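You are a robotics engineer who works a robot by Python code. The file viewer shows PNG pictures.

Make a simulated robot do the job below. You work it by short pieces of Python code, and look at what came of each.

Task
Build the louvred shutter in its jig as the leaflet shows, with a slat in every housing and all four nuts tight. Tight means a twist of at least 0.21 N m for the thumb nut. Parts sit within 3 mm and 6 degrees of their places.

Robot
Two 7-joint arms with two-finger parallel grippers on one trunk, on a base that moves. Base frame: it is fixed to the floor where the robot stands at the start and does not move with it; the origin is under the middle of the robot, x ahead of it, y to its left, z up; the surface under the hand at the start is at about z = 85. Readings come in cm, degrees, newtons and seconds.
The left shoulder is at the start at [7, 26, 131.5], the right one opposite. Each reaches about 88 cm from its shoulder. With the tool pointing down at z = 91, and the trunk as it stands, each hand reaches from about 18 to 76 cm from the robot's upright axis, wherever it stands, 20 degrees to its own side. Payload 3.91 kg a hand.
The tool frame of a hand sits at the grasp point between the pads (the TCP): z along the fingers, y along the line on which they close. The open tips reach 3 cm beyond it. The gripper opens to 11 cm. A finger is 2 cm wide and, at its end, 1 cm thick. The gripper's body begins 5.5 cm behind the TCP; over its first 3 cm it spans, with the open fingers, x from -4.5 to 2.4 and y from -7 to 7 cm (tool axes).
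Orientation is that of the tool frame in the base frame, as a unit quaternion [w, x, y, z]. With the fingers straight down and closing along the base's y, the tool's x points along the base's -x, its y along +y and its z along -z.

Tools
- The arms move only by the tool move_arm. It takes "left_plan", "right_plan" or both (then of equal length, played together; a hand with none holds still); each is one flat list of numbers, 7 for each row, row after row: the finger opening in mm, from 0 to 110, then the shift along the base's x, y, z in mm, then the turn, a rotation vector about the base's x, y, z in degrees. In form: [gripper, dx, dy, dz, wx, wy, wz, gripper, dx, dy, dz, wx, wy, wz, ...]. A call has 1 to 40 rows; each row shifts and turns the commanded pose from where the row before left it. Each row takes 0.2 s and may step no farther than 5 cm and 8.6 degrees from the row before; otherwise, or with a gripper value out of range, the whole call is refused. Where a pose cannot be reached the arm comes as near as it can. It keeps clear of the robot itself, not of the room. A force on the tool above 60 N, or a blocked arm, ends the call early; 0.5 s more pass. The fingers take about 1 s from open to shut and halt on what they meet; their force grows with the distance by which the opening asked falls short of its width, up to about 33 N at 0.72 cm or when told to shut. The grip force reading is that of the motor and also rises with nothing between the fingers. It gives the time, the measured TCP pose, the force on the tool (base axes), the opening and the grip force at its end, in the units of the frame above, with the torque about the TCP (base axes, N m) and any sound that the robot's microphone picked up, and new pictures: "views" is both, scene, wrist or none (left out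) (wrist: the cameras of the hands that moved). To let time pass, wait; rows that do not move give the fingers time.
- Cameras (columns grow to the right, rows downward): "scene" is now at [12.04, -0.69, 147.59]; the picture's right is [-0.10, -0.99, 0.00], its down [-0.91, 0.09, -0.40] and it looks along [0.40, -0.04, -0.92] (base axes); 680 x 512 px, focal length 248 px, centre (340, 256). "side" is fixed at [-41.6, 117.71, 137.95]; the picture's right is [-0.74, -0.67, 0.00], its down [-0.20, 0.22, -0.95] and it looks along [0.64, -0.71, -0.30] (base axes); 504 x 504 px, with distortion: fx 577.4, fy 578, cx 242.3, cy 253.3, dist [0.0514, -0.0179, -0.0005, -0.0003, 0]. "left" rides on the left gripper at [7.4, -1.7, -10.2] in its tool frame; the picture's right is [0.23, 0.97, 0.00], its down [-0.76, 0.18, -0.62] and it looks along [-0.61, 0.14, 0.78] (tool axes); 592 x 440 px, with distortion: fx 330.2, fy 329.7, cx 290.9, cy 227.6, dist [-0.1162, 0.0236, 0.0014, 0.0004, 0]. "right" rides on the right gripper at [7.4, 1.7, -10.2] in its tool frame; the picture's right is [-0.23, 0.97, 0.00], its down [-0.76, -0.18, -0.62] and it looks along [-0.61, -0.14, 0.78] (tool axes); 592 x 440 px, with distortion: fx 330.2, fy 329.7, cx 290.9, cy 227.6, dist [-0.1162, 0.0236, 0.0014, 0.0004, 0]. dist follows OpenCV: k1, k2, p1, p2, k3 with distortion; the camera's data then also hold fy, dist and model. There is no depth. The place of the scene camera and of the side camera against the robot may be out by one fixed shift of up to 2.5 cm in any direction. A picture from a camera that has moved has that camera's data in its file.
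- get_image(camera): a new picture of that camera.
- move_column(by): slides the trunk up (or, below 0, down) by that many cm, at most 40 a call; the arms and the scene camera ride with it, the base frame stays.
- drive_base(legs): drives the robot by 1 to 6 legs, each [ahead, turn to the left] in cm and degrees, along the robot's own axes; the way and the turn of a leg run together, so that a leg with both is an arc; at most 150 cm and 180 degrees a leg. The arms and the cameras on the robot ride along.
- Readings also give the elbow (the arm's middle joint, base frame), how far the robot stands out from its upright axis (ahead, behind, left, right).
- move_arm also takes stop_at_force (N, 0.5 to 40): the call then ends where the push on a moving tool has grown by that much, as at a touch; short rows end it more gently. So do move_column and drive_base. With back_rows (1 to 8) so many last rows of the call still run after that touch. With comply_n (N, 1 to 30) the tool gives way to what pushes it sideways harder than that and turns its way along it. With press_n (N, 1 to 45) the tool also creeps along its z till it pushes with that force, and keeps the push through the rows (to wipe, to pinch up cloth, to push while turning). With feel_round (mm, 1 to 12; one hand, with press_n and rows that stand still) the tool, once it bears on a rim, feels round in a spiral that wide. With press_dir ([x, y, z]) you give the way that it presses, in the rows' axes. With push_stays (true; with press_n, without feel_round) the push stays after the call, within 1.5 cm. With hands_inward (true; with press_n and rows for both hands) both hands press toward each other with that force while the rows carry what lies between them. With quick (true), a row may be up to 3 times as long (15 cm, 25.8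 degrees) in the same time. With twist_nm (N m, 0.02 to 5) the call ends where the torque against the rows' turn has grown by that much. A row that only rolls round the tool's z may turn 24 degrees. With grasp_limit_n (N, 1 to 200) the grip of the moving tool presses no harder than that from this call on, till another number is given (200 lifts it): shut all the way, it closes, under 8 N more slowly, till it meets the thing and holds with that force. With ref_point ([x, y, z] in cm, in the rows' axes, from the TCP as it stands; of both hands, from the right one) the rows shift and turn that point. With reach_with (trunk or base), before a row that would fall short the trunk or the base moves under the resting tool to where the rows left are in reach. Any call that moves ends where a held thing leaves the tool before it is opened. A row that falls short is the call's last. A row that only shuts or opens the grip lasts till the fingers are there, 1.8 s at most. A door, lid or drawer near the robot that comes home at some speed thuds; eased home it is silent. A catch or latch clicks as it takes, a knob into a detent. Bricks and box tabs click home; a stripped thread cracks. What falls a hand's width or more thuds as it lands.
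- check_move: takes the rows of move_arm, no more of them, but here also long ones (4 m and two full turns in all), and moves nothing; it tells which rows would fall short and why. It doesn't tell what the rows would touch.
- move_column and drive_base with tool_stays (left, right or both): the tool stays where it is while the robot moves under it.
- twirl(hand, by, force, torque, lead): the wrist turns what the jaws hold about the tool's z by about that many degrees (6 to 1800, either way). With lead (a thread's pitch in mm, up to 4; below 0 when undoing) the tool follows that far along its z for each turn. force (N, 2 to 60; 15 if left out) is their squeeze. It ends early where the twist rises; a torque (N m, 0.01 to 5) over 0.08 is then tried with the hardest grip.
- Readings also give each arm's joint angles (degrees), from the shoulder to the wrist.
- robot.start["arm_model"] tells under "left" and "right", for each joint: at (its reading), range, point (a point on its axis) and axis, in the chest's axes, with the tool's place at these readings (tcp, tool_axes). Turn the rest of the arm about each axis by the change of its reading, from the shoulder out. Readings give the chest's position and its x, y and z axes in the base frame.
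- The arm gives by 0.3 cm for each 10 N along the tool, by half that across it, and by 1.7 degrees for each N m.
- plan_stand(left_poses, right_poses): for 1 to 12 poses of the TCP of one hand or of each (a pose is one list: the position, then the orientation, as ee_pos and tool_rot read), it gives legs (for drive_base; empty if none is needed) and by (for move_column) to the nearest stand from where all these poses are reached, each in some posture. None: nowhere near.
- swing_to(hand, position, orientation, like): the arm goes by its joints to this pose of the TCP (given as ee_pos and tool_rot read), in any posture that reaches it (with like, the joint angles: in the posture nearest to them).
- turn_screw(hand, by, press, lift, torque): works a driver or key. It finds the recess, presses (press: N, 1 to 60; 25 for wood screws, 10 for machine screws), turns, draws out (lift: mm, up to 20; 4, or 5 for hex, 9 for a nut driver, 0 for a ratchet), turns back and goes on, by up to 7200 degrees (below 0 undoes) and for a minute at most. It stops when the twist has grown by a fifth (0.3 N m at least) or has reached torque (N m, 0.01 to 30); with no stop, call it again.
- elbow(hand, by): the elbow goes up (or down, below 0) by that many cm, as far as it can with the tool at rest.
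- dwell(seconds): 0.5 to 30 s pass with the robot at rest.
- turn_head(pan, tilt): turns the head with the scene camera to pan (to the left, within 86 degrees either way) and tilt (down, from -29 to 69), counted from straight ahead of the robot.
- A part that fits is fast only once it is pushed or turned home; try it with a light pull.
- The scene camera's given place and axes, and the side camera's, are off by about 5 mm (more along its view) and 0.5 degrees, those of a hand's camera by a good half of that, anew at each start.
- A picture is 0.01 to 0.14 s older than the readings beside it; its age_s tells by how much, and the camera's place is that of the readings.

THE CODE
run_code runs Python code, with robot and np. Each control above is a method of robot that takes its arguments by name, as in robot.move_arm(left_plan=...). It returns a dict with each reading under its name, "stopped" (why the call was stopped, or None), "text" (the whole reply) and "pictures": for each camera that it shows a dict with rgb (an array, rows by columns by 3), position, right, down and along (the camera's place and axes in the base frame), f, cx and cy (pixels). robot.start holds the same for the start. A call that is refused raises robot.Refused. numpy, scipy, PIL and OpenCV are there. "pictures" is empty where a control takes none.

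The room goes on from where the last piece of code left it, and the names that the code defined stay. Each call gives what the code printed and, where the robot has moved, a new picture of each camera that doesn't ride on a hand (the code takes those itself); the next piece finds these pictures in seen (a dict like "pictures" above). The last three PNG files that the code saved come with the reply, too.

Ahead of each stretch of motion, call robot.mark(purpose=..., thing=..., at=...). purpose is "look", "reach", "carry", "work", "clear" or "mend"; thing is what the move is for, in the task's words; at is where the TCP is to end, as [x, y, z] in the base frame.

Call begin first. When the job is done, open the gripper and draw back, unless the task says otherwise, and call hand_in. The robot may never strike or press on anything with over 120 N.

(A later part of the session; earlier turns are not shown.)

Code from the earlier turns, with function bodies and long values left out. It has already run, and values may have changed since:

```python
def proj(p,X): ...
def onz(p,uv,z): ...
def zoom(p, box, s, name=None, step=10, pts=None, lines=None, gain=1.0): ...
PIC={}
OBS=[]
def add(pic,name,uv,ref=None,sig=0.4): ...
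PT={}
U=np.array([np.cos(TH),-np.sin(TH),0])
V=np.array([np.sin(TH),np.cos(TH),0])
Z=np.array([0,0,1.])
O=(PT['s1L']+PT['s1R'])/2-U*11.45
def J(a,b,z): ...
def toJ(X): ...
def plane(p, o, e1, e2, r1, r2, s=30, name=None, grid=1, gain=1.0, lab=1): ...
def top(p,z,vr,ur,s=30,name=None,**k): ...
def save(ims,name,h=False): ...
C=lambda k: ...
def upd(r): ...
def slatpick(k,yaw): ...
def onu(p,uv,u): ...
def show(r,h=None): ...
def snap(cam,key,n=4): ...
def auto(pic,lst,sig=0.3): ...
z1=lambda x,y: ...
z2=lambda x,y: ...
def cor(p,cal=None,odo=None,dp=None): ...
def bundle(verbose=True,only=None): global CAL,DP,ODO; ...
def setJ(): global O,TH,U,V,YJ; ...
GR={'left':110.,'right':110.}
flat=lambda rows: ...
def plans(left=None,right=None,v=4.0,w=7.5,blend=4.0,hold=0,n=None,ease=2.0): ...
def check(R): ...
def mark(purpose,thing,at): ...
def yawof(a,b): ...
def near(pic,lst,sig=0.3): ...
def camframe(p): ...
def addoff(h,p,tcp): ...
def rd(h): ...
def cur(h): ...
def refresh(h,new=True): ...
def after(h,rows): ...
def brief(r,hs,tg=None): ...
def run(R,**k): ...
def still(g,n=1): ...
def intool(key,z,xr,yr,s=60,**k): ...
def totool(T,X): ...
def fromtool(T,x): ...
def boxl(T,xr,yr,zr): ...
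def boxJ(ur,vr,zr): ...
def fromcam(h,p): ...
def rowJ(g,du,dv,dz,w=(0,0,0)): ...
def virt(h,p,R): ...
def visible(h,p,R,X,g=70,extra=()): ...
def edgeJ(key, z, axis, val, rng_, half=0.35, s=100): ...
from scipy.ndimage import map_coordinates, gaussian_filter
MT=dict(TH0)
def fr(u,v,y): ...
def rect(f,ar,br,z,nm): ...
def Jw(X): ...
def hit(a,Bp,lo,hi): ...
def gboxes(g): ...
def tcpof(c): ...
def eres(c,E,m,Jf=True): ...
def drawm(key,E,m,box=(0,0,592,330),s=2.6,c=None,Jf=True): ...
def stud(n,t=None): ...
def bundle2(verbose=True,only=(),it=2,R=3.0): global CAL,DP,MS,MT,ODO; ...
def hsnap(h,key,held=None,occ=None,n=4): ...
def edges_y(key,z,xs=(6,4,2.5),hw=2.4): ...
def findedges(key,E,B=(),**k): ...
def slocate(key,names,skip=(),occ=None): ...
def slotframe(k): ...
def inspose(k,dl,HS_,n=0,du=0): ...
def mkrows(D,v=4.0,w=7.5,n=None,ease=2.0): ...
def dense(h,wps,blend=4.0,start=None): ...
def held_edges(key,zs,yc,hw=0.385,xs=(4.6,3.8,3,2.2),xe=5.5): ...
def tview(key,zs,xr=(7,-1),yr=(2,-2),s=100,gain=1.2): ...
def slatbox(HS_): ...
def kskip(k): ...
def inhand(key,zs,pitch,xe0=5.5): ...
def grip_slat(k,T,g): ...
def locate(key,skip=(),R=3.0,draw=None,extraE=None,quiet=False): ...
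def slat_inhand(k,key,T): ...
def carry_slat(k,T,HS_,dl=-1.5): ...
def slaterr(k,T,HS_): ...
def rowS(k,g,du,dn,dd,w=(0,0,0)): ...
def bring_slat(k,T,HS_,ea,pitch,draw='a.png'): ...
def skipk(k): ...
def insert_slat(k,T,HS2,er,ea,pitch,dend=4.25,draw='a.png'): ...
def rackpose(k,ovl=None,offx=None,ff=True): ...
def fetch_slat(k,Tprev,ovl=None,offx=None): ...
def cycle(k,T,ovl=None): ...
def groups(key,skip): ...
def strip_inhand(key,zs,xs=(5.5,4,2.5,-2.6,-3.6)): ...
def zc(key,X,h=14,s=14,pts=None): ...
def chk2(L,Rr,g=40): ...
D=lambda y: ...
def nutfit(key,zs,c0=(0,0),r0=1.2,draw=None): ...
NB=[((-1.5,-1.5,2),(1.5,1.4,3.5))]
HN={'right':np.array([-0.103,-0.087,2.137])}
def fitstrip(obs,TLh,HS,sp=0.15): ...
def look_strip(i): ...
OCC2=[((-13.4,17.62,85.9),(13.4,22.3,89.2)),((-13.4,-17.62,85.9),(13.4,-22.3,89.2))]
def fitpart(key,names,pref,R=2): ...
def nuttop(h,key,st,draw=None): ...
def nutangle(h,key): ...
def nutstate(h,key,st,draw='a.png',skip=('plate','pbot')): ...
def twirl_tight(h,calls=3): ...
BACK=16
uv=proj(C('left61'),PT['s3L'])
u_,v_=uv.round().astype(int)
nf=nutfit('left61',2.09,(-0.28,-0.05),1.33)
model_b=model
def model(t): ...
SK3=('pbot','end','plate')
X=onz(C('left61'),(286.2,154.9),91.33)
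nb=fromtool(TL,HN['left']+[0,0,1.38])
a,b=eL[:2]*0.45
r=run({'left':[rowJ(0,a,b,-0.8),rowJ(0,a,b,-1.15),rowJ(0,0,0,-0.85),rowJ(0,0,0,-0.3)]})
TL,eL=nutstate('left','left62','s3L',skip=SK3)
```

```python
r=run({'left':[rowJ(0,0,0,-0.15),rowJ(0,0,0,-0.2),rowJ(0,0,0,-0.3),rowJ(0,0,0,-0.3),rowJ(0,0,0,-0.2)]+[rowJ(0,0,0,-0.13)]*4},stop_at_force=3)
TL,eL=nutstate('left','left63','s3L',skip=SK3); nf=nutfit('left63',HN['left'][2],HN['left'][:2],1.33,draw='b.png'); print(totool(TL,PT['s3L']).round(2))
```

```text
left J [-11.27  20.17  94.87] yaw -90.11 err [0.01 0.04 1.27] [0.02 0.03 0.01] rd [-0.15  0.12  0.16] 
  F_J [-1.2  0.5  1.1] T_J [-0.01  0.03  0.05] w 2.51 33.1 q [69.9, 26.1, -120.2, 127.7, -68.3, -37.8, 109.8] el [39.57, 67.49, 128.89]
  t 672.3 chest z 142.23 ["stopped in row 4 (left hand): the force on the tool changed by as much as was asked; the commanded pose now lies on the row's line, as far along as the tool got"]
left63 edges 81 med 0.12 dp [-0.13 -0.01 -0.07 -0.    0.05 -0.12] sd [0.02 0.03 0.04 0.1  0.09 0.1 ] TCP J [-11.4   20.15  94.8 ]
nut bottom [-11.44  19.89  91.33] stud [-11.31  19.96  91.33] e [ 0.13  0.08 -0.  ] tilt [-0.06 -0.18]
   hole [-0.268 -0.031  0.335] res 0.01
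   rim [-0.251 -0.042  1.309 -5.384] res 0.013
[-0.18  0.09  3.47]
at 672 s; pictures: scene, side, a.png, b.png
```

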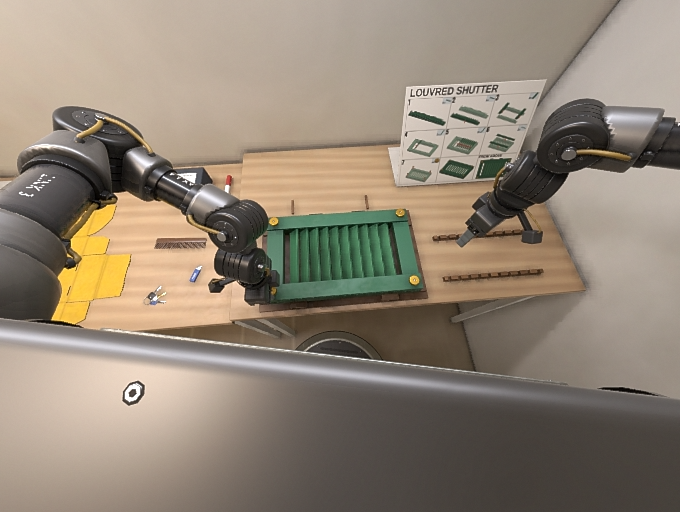

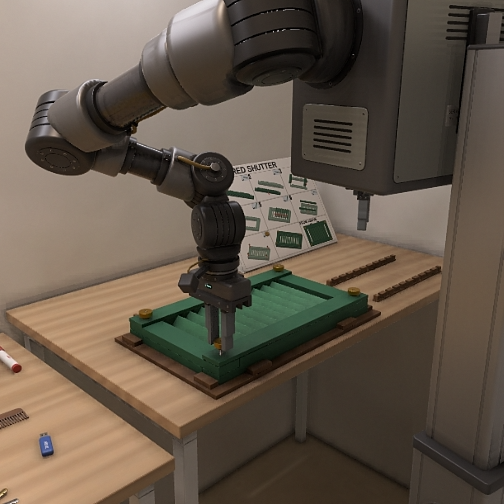

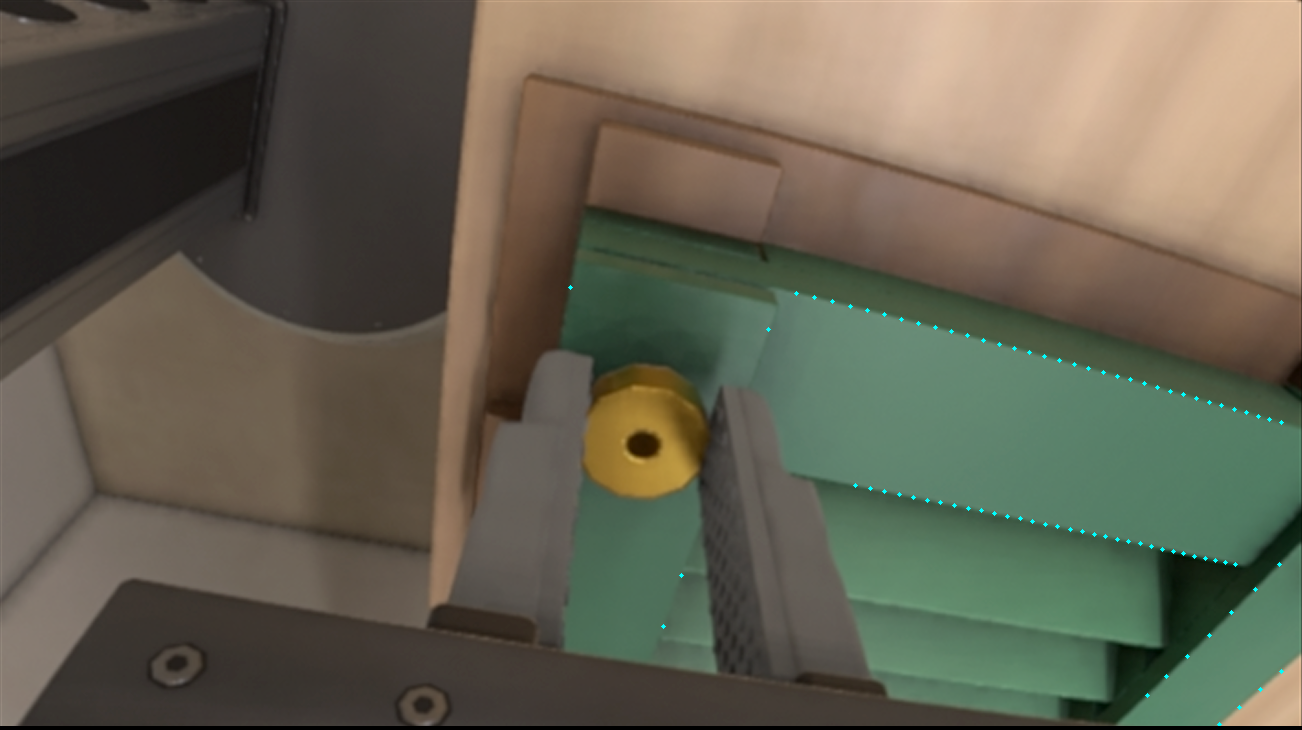

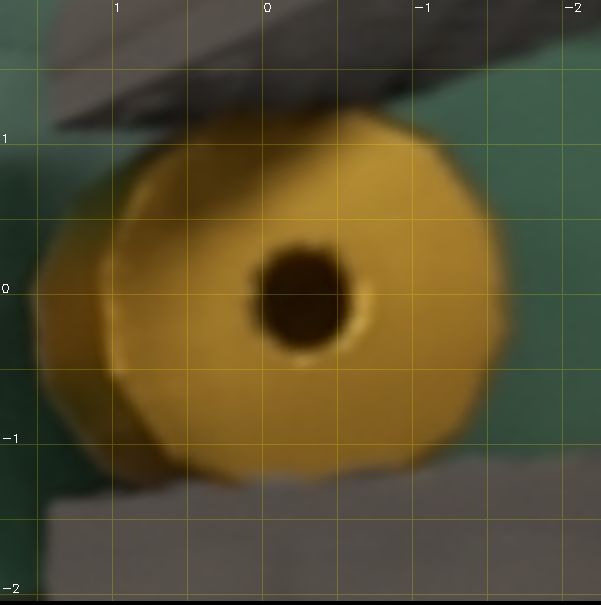

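```python
r=run({'left':[rowJ(0,0.11,0.07,0.03),rowJ(0,0,0,-0.13),rowJ(0,0,0,-0.25),rowJ(0,0,0,-0.3),rowJ(0,0,0,-0.2)]+[rowJ(0,0,0,-0.13)]*4},stop_at_force=3)
TL,eL=nutstate('left','left64','s3L',skip=SK3); nf=nutfit('left64',HN['left'][2],HN['left'][:2],1.33,draw='b.png'); print(totool(TL,PT['s3L']).round(2))
```

```text
left J [-11.25  20.24  94.02] yaw -90.17 err [-0.1  -0.    0.52] [-0.06  0.03 -0.06] rd [-0.05  0.09  0.04] 
  F_J [-1.2  0.8 -3.4] T_J [ 0.    0.   -0.01] w 2.51 32.3 q [68.7, 26.7, -120.1, 126.0, -67.2, -38.4, 107.3] el [39.36, 67.86, 128.06]
  t 674.2 chest z 142.23 ["stopped in row 7 (left hand): the force on the tool changed by as much as was asked; the commanded pose now lies on the row's line, as far along as the tool got"]
left64 edges 77 med 0.07 dp [ 0.02  0.03 -0.1   0.01  0.04 -0.01] sd [0.01 0.03 0.04 0.1  0.09 0.1 ] TCP J [-11.23  20.27  93.92]
nut bottom [-11.27  20.    90.45] stud [-11.31  19.96  91.33] e [-0.04 -0.04  0.88] tilt [-0.08 -0.23]
   hole [-0.25  -0.035  0.345] res 0.011
   rim [-0.253 -0.046  1.313 -5.283] res 0.012
[-0.3  -0.08  2.59]
at 674 s; pictures: scene, side, a.png, b.png
```

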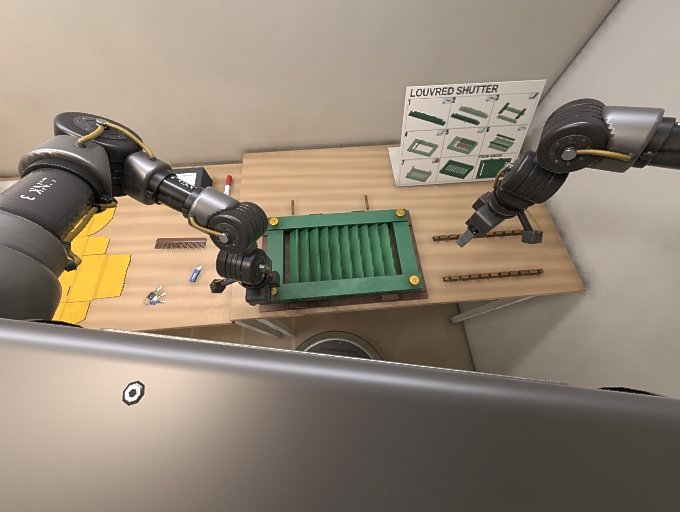

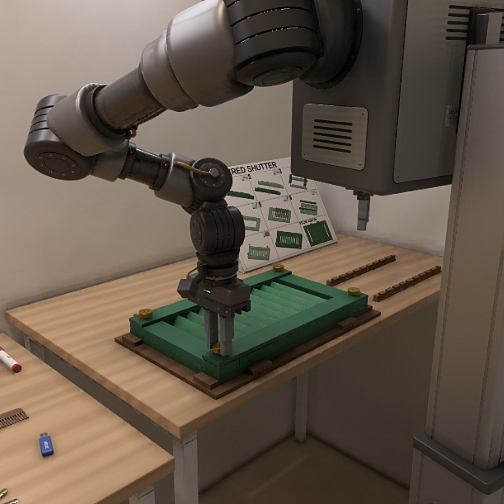

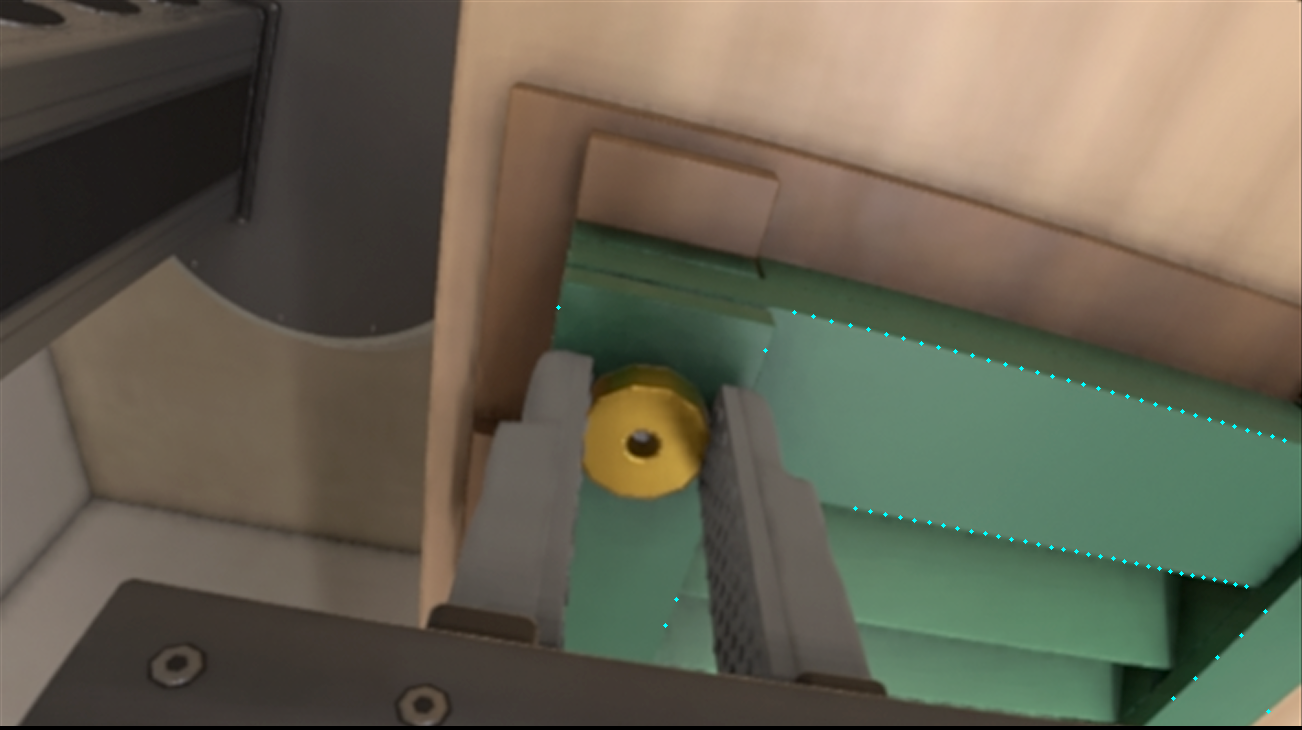

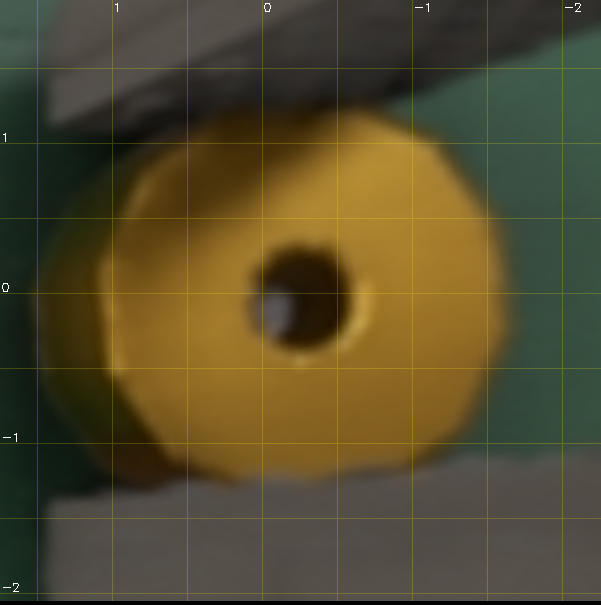

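```python
mark('work','screw thumb nut 4 down on the near-left stud',J(-11.27,20.0,93.35))
r=run({'left':still(35,1)+[rowJ(35,-0.03,-0.25,-0.13)]})
r=upd(robot.twirl(hand='left',by=1620,force=25,torque=0.33,lead=1.0)); refresh('left'); brief(r,['left']); GR['left']=r['left_gripper_width']*10
hsnap('left','left65',NB,OCC2); TL=locate('left65',skip=SK3,R=4,draw='a.png'); nutangle('left','left65'); print(totool(TL,PT['s3L']).round(2))
save([tview('left65',TL[0][2]-91.32,(2,-2),(2,-2),150,1.0)],'b.png')
```

```text
left J [-11.32  20.02  93.82] yaw -90.14 err [-0.04  0.03 -0.08] [0.04 0.03 0.03] rd [0.06 0.1  0.05] 
  F_J [-0.5  0.3  0.2] T_J [ 0.   -0.01 -0.03] w 3.52 0.1 q [68.5, 26.2, -120.0, 125.7, -67.3, -38.4, 107.5] el [38.99, 67.49, 127.95]
  t 675.2 chest z 142.24 []
left J [-11.4   19.91  93.46] yaw 9.59  
  F_J [-0.1  0.7  0.2] T_J [-0.01  0.01 -0.02] w 3.96 0.0 q [55.4, 30.4, -100.4, 124.0, -83.5, -40.1, -155.6] el [35.77, 71.14, 122.44]
  t 736.3 chest z 142.28 ['left_mean force: [-0.1, 0.36, 0.45]', 'right_mean force: [0.17, -0.1, -0.16]', 'fingers rolled: 1160.0', 'strokes: 7']
left65 edges 33 med 0.06 dp [ 0.06  0.09  0.02  0.   -0.   -0.11] sd [0.03 0.03 0.05 0.11 0.11 0.12] TCP J [-11.34  20.    93.48]
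   hole [-0.01  -0.015  0.207] res 0.004
   rim [-0.076  0.005  1.337 -7.378] res 0.007
  nut angle 16.9 hand yaw 9.5
[-0.03 -0.05  2.15]
at 736 s; pictures: scene, side, a.png, b.png
```

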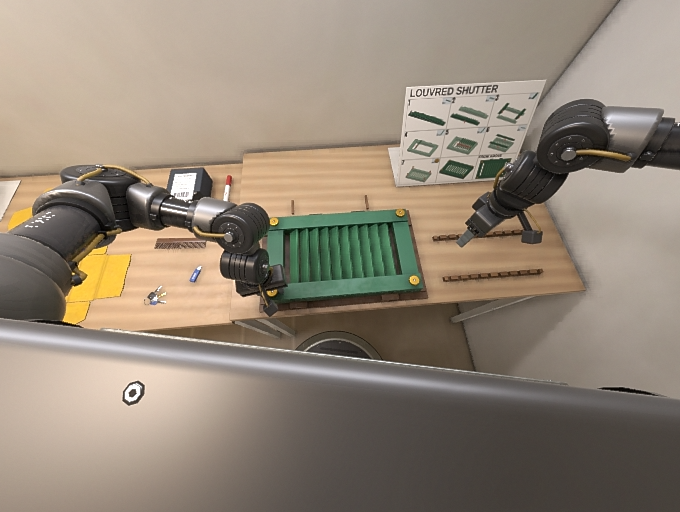

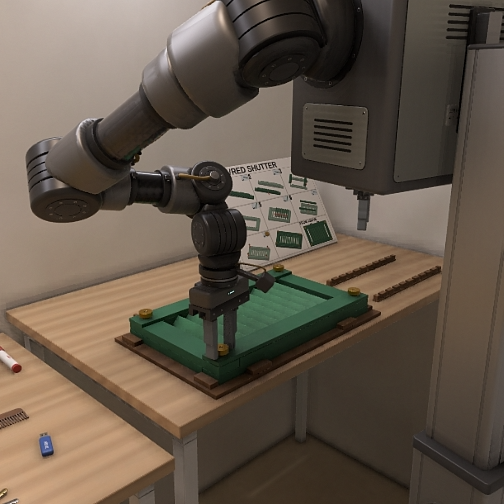

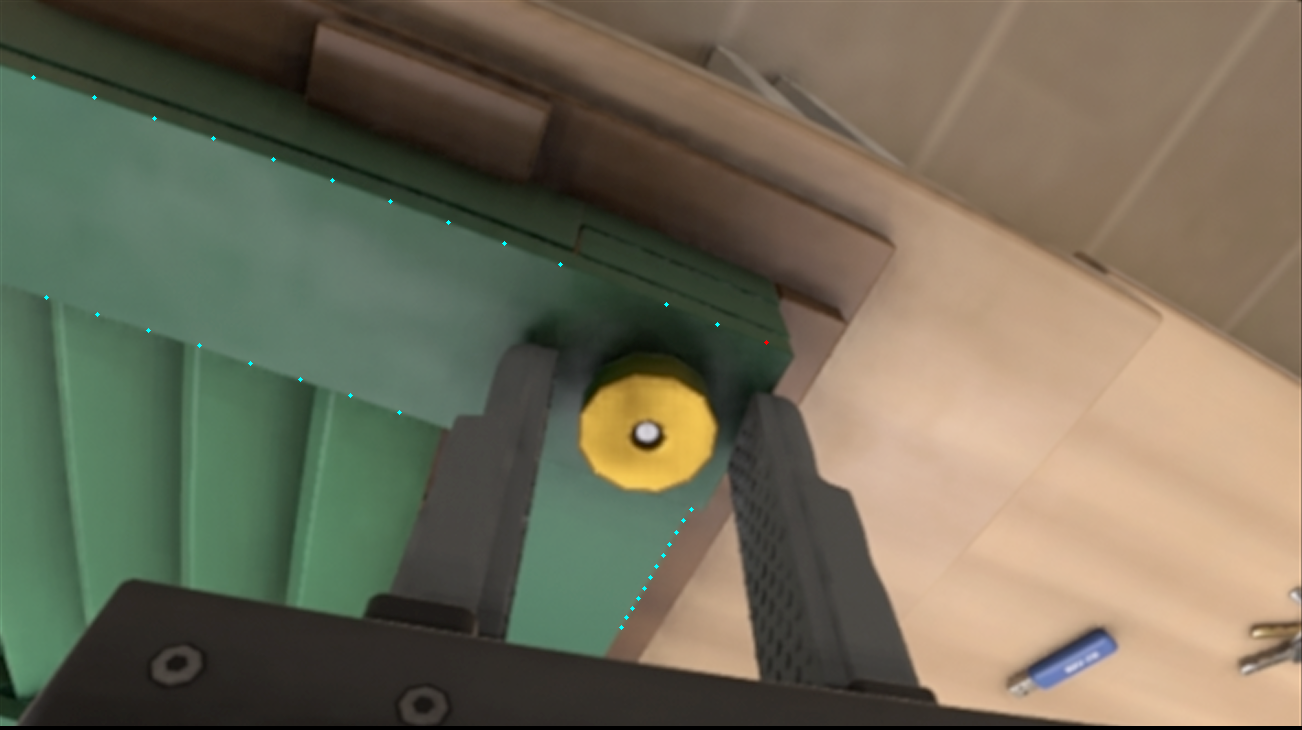

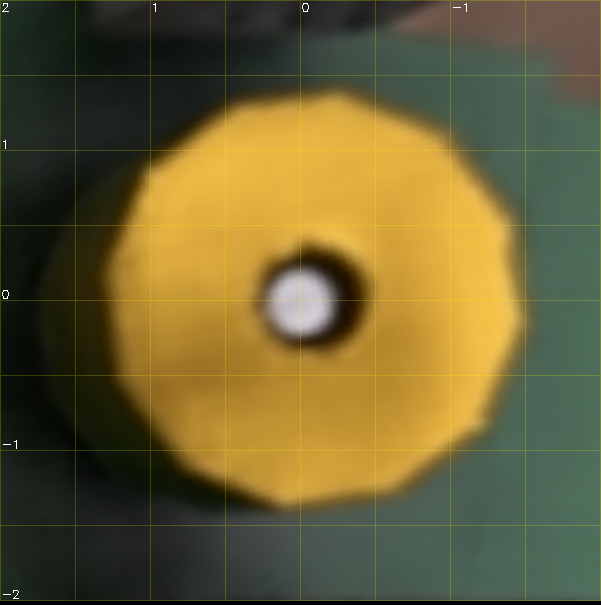

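```python
r=upd(robot.twirl(hand='left',by=480,force=25,torque=0.33,lead=1.0)); refresh('left'); brief(r,['left']); GR['left']=r['left_gripper_width']*10
hsnap('left','left66',NB,OCC2); TL=locate('left66',skip=SK3,R=4,draw='a.png'); nutangle('left','left66'); print(totool(TL,PT['s3L']).round(2))
save([tview('left66',TL[0][2]-91.32,(2,-2),(2,-2),150,1.0)],'b.png')
```

```text
left J [-11.24  19.91  93.33] yaw 49.4  
  F_J [ 0.1 -0.2 -0.8] T_J [-0.01 -0.   -0.03] w 3.93 0.1 q [55.8, 30.4, -101.0, 123.5, -82.6, -39.6, -116.4] el [35.68, 71.17, 122.9]
  t 770.0 chest z 142.28 ['left_mean force: [-0.28, 0.45, 0.0]', 'right_mean force: [0.18, 0.13, 0.03]', 'fingers rolled: 310.0', 'strokes: 4', 'stopped: it turns too hard, or the strokes slip, at about 0.27 N m']
left66 edges 51 med 0.07 dp [-0.07  0.1   0.02 -0.02  0.   -0.03] sd [0.02 0.02 0.04 0.11 0.11 0.1 ] TCP J [-11.32  20.    93.35]
   hole [-0.006 -0.003  0.213] res 0.008
   rim [-0.023  0.016  1.332  3.833] res 0.011
  nut angle 15.5 hand yaw 49.4
[ 0.01 -0.04  2.02]
at 770 s; pictures: scene, side, a.png, b.png
```

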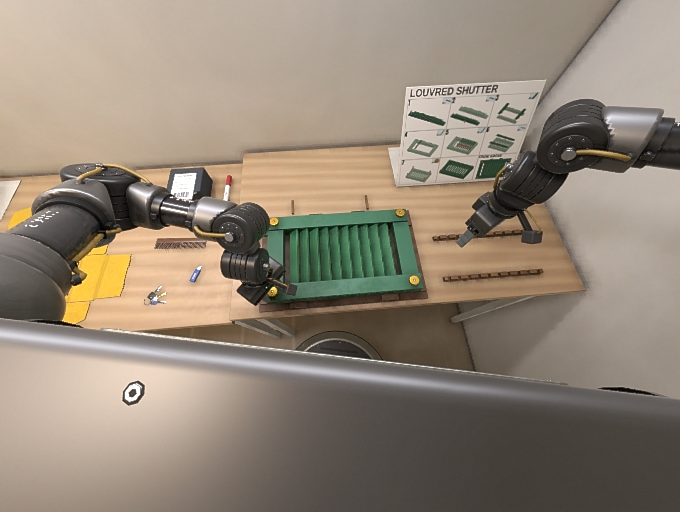

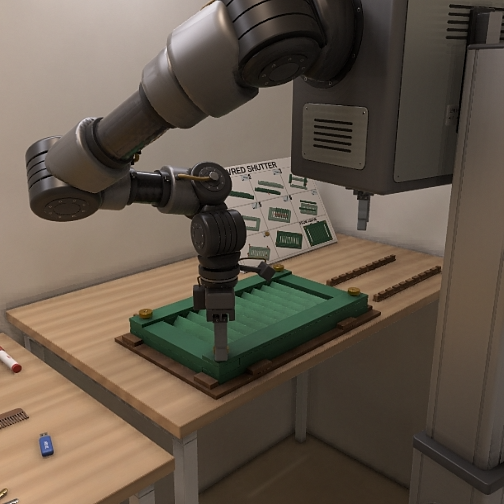

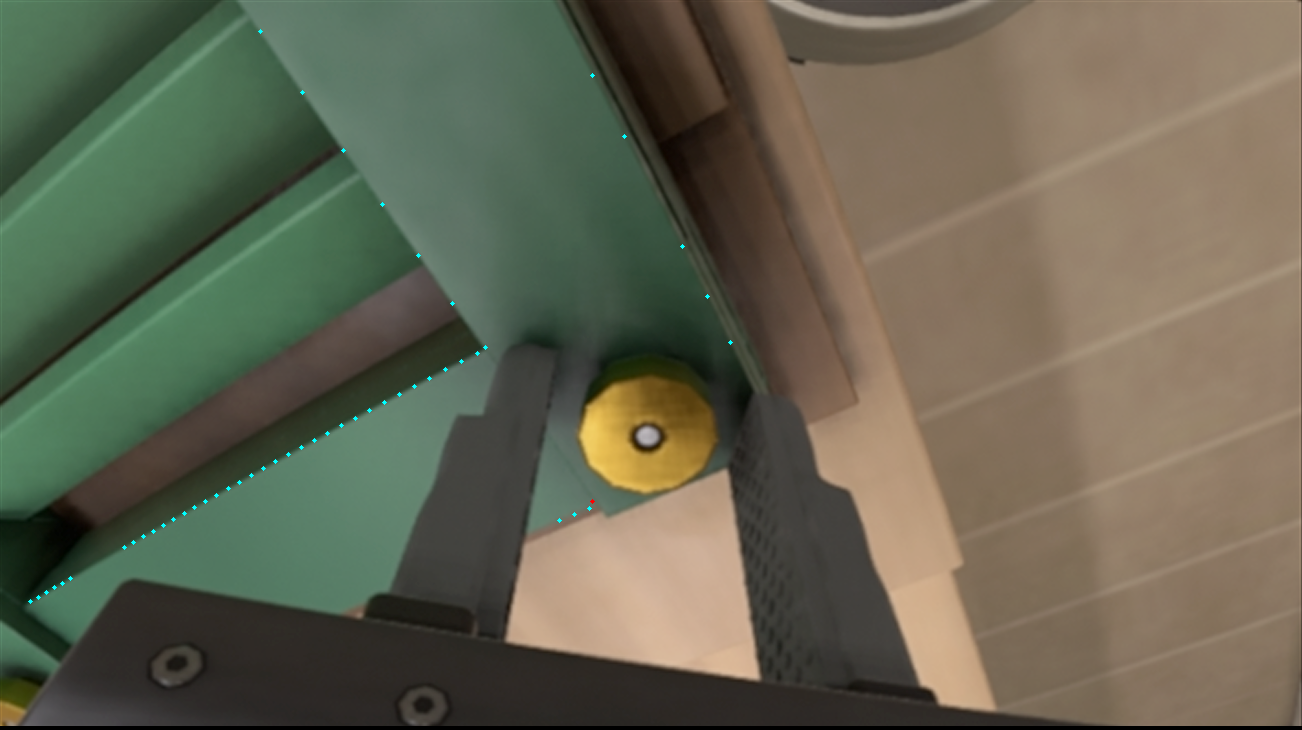

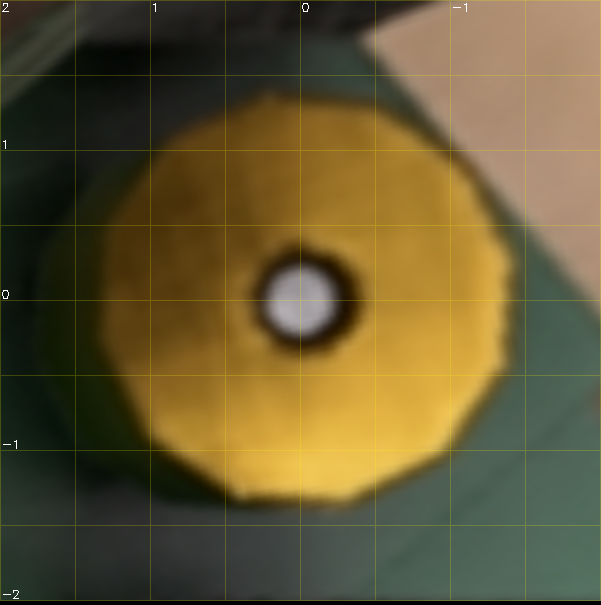

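```python
mark('work','tighten thumb nut 4',cur('left')[0])
r=run({'left':still(0,1)+[[0,0,0,0,0,0,-1.0]]*24},twist_nm=0.3)
hsnap('left','left67',NB,OCC2); TL=locate('left67',skip=SK3,R=4,draw='a.png'); nutangle('left','left67')
```

```text
left J [-11.26  19.84  93.36] yaw 44.31 err [-0.03 -0.06  0.03] [ 0.1   0.06 18.91] rd [0.01 0.21 0.04] 
  F_J [-0.2  1.1  0.4] T_J [ 0.02 -0.01  0.02] w 2.54 32.7 q [62.6, 28.5, -111.4, 123.9, -74.0, -38.4, -120.4] el [37.5, 69.32, 125.39]
  t 773.3 chest z 142.25 ['stopped in row 8 (left hand): the torque grew by the amount asked; the commanded pose is now the measured one']
left67 edges 40 med 0.08 dp [-0.05  0.17 -0.   -0.02 -0.01 -0.04] sd [0.02 0.02 0.04 0.11 0.11 0.12] TCP J [-11.33  20.01  93.36]
   hole [-0.004 -0.016  0.205] res 0.007
   rim [-0.034  0.007  1.332  5.161] res 0.016
  nut angle 9.1 hand yaw 44.3
at 773 s; pictures: scene, side, a.png
```

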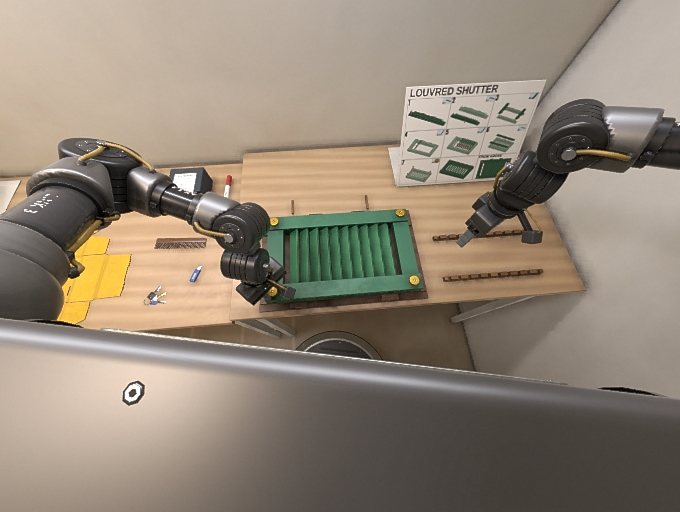

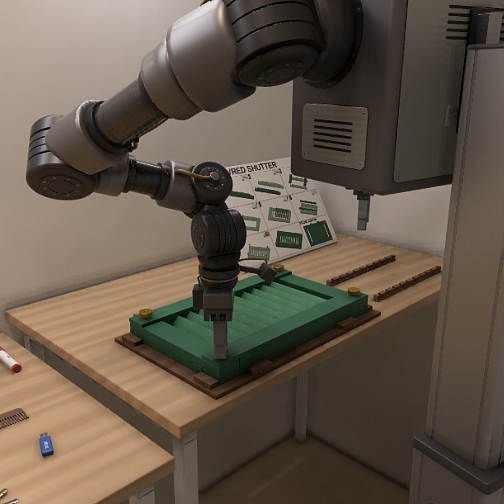

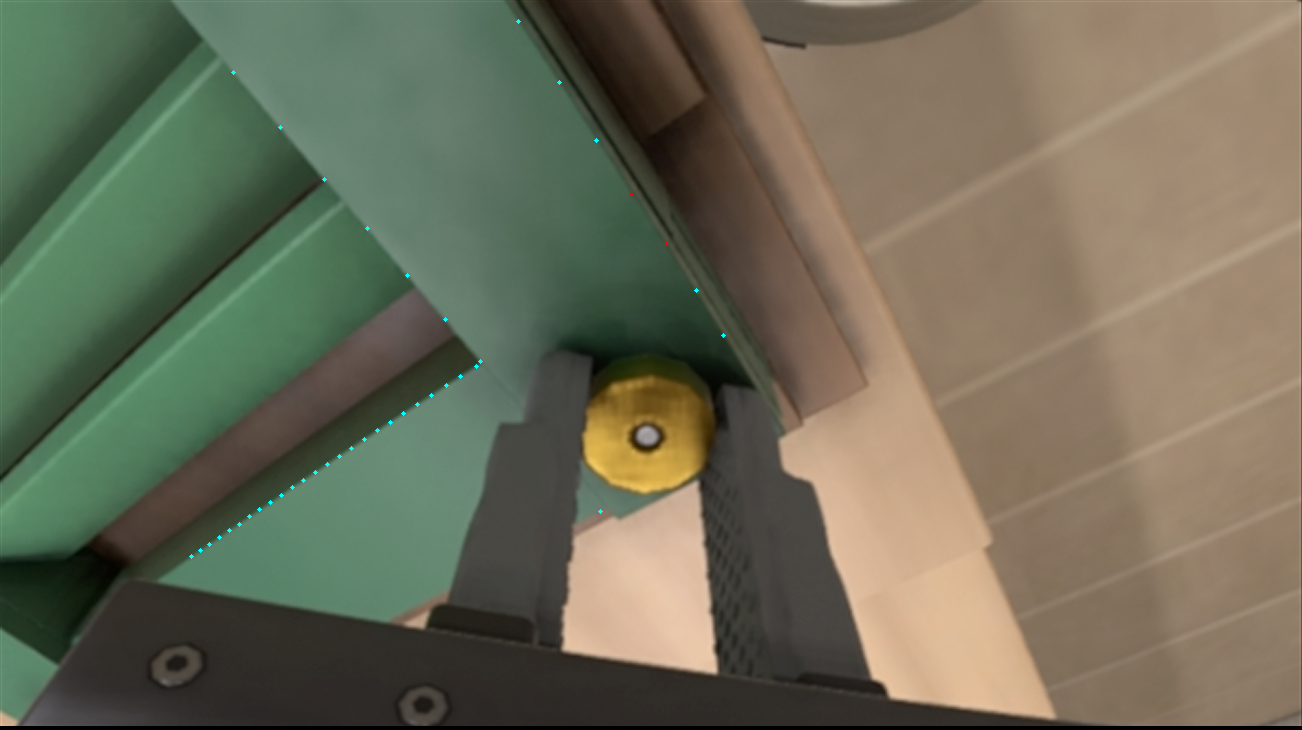

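```python
refresh('left',False); pL,RL0=cur('left'); GR['left']=45
end=J(-2,36,105)
WL=[(pL+[0,0,1.2],RL0,45,1.2),(pL+[0,0,5.5],RL0,55),(end,D(60),70)]
R={'left':still(45,3)+plans(left=WL,v=3.5,blend=[.3,3.5])['left']}; c_=check(R); assert 'every row' in c_['text']
mark('clear','the finished shutter',end)
r=run(R); assert r['stopped'] is None
snap('scene','scene70',12); snap('side','side70',12); hsnap('left','left70',None,OCC2); refresh('right',False); hsnap('right','r70',None,OCC2)
save([zoom(PIC['scene70'],(245,195,440,320),6,None,0,gain=1.1)],'a.png')
save([zoom(PIC['side70'],(105,250,395,405),4.4,None,0,gain=1.3)],'b.png')
save([PIC['left70']['rgb'],PIC['r70']['rgb']],'c.png',True)
```

```text
14 rows: every row is in reach
left J [ -2.14  36.06 104.73] yaw 60.3 err [-0.14  0.06 -0.27] [-0.23  0.05  0.3 ] rd [ 0.14 -0.06  0.04] 
  F_J [ 0.1 -0.3  0.2] T_J [ 0.01 -0.02 -0.05] w 6.93 0.2 q [88.5, 61.2, -117.4, 129.4, -67.4, -18.3, -134.2] el [32.37, 87.61, 140.46]
  t 776.8 chest z 142.72 []
at 777 s; pictures: scene, side, a.png, b.png, c.png
```

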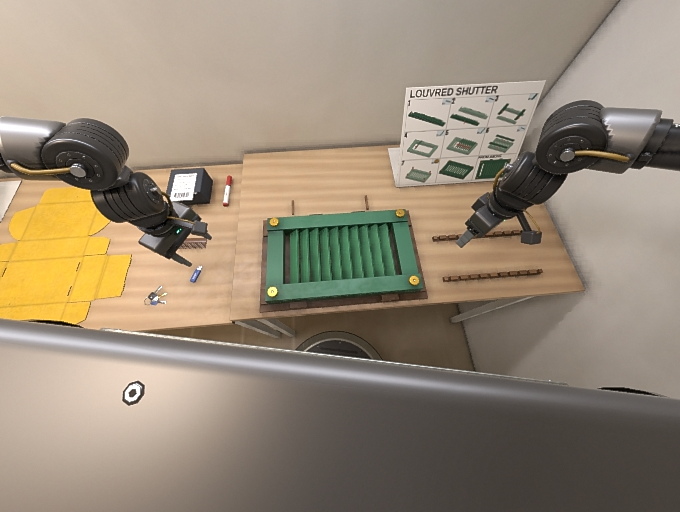

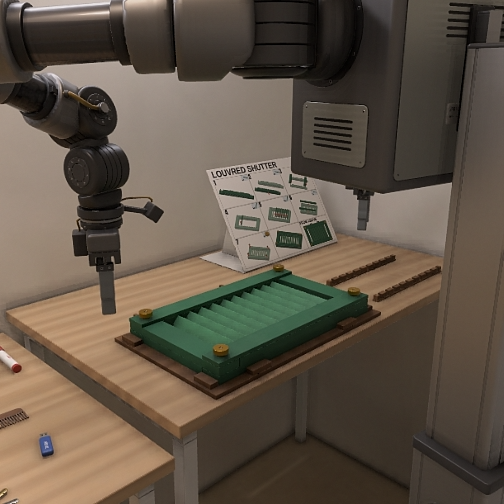

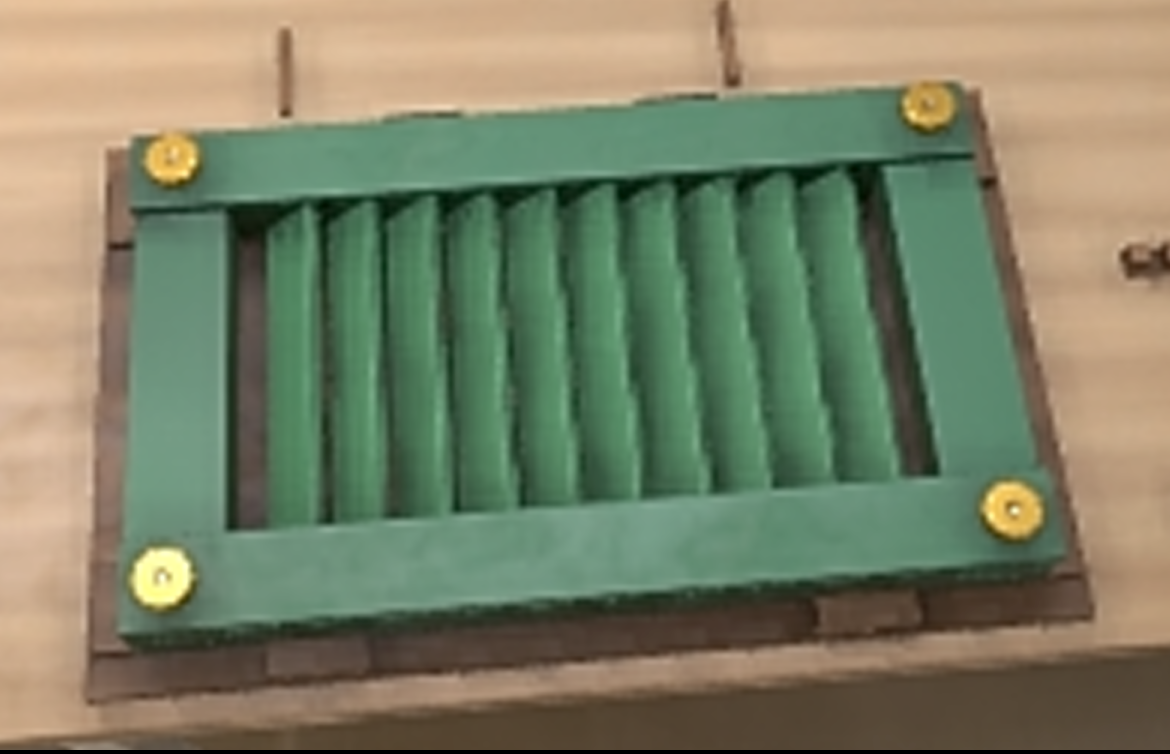

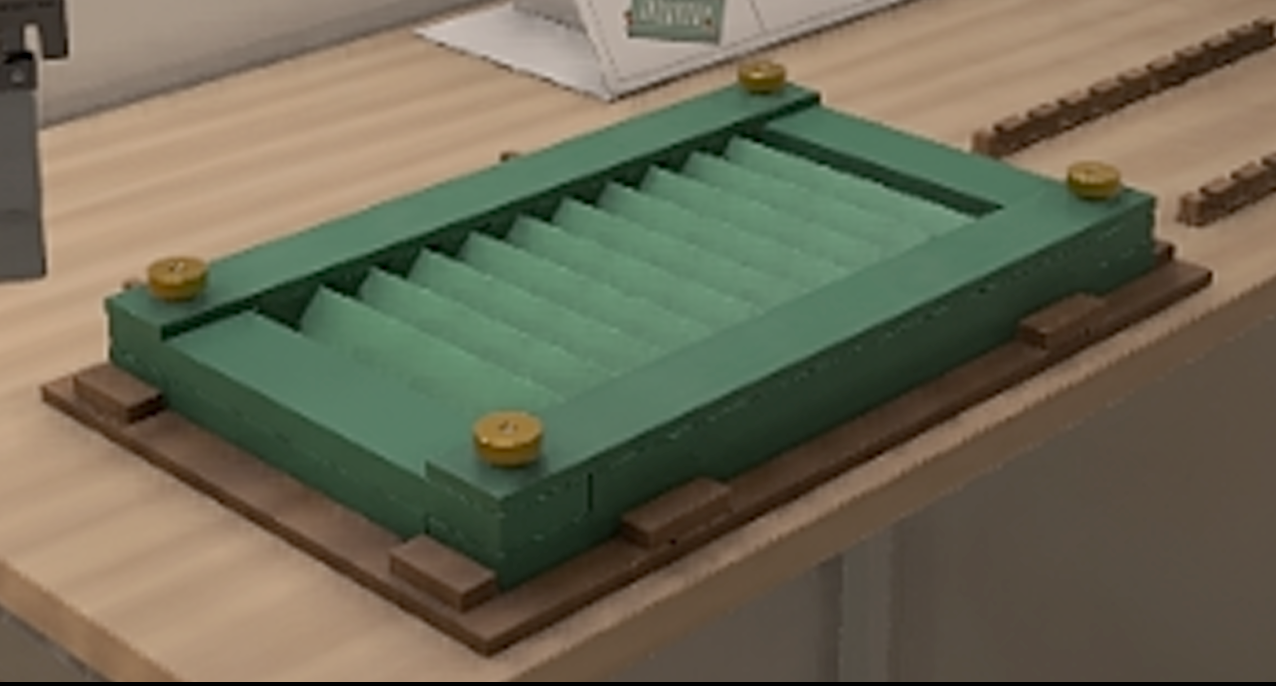

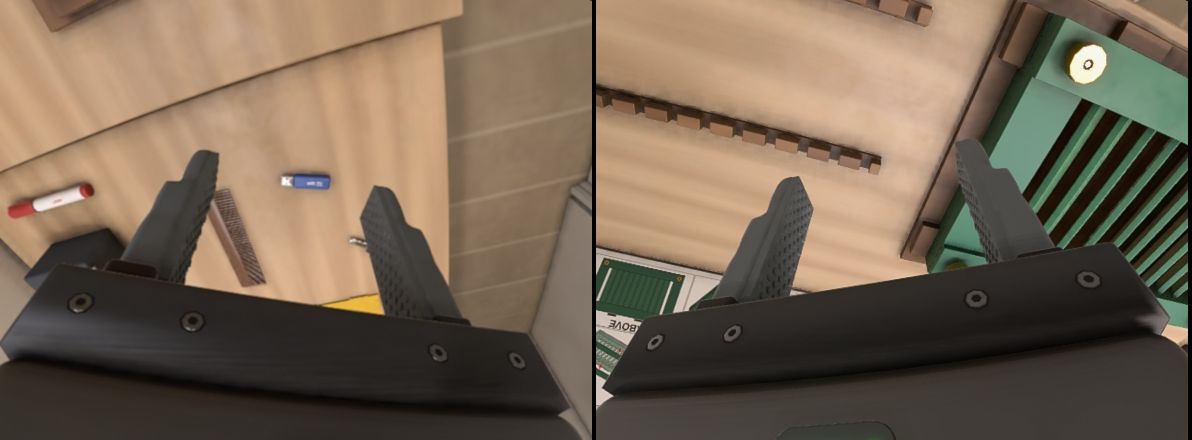

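```python
PSIG=np.array([.25,.25,.1,.11,.11,.3]); slocate('scene70',[],skip=('pbot','end'),occ=OCC2)
c=C('scene70'); out=[]
for u0 in(6,-6):
    im=plane(c,O+88.95*Z,U,V,(u0-1.5,u0+1.5),(16,-19),40,grid=0).astype(float).mean(1).sum(1); g=np.gradient(gaussian_filter(im,2)); vs=16-np.arange(len(g))/40
    row=[]
    for k in range(10):
        vc=12.87-k*3.195+0.0; m=abs(vs-vc)<1.0; row.append(vs[m][g[m].argmin()]-vc)
    print(u0,np.round(row,2))
save([top(c,89.9,(27,-27),(17,-17),20,grid=0)],'a.png')
save([np.hstack([PIC['side0']['rgb'],PIC['side70']['rgb']])],'b.png')
save([top(C('scene3'),85.3,(80,-75),(48,-20),7,grid=0),top(c,85.3,(80,-75),(48,-20),7,grid=0)],'c.png')
```

```text
scene70 277 0.14 [-0.01  0.09 -0.01 -0.02  0.03  0.05]
6 [-0.12 -0.1  -0.05 -0.01  0.29  0.21  0.32  0.35  0.34  0.19]
-6 [ 0.08 -0.05 -0.05  0.31  0.13  0.25  0.3   0.32  0.26  0.26]
at 777 s; pictures: a.png, b.png, c.png
```

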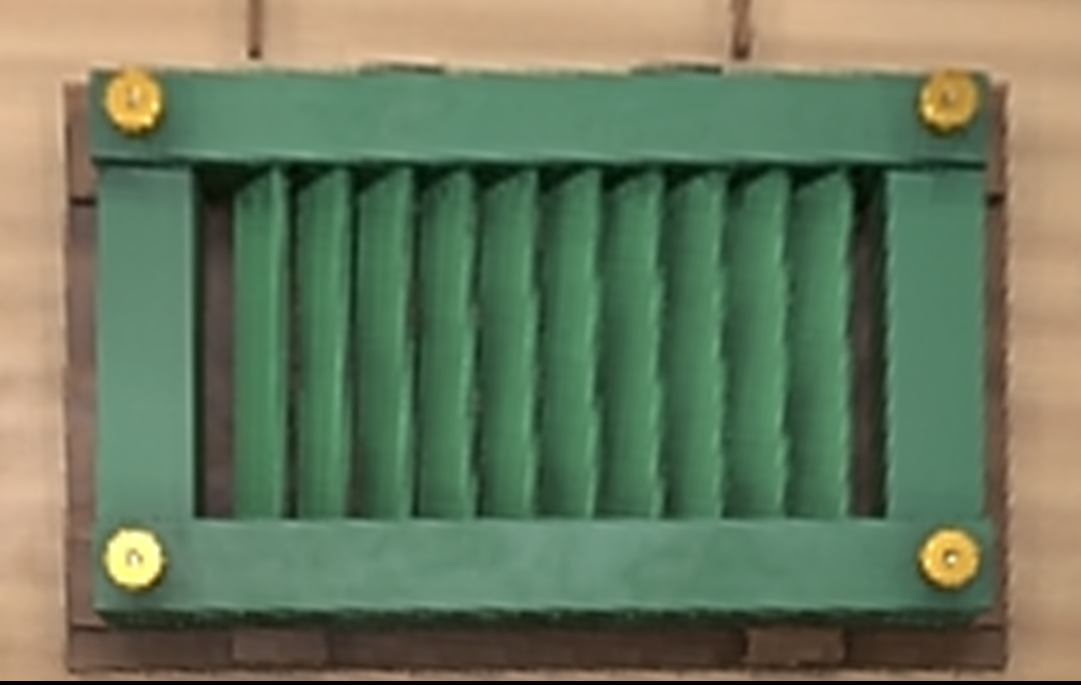

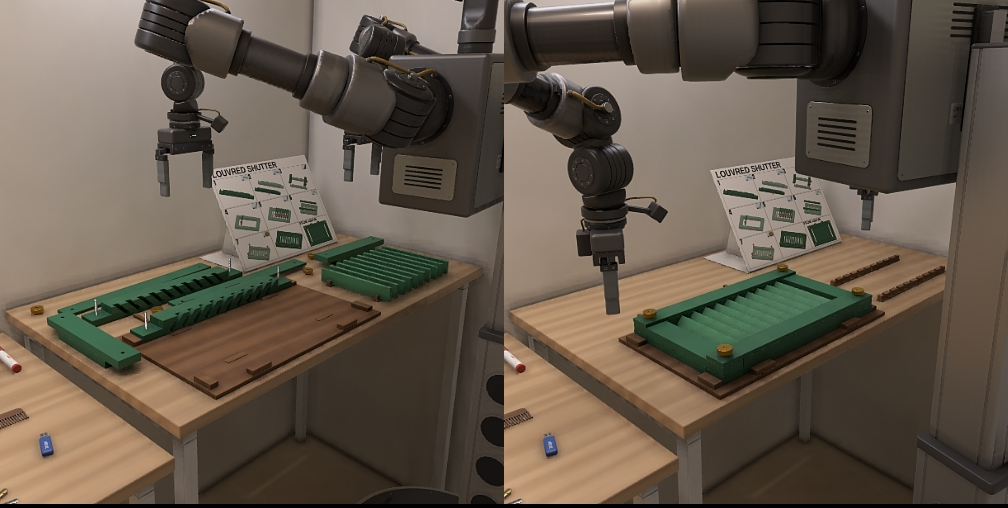

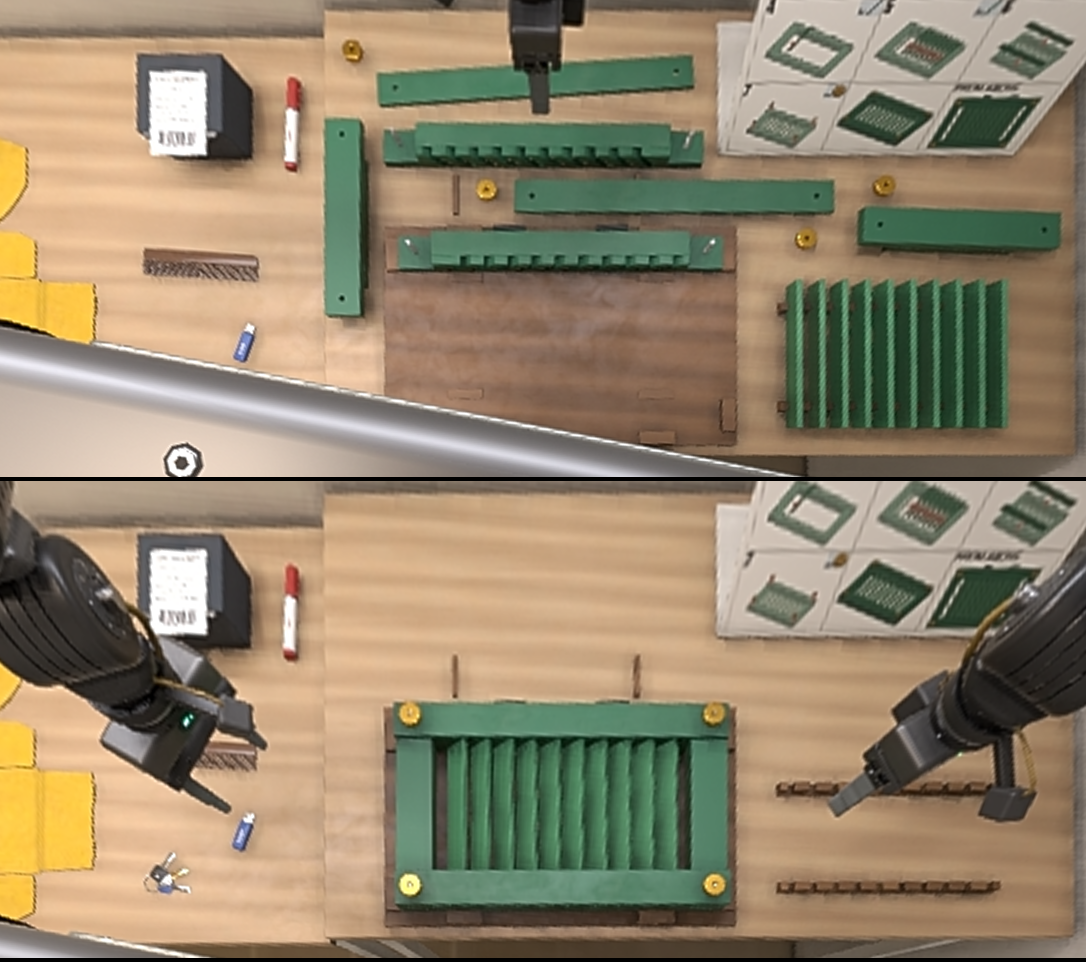

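Request:
hand_in()

```text
Handed in.
```

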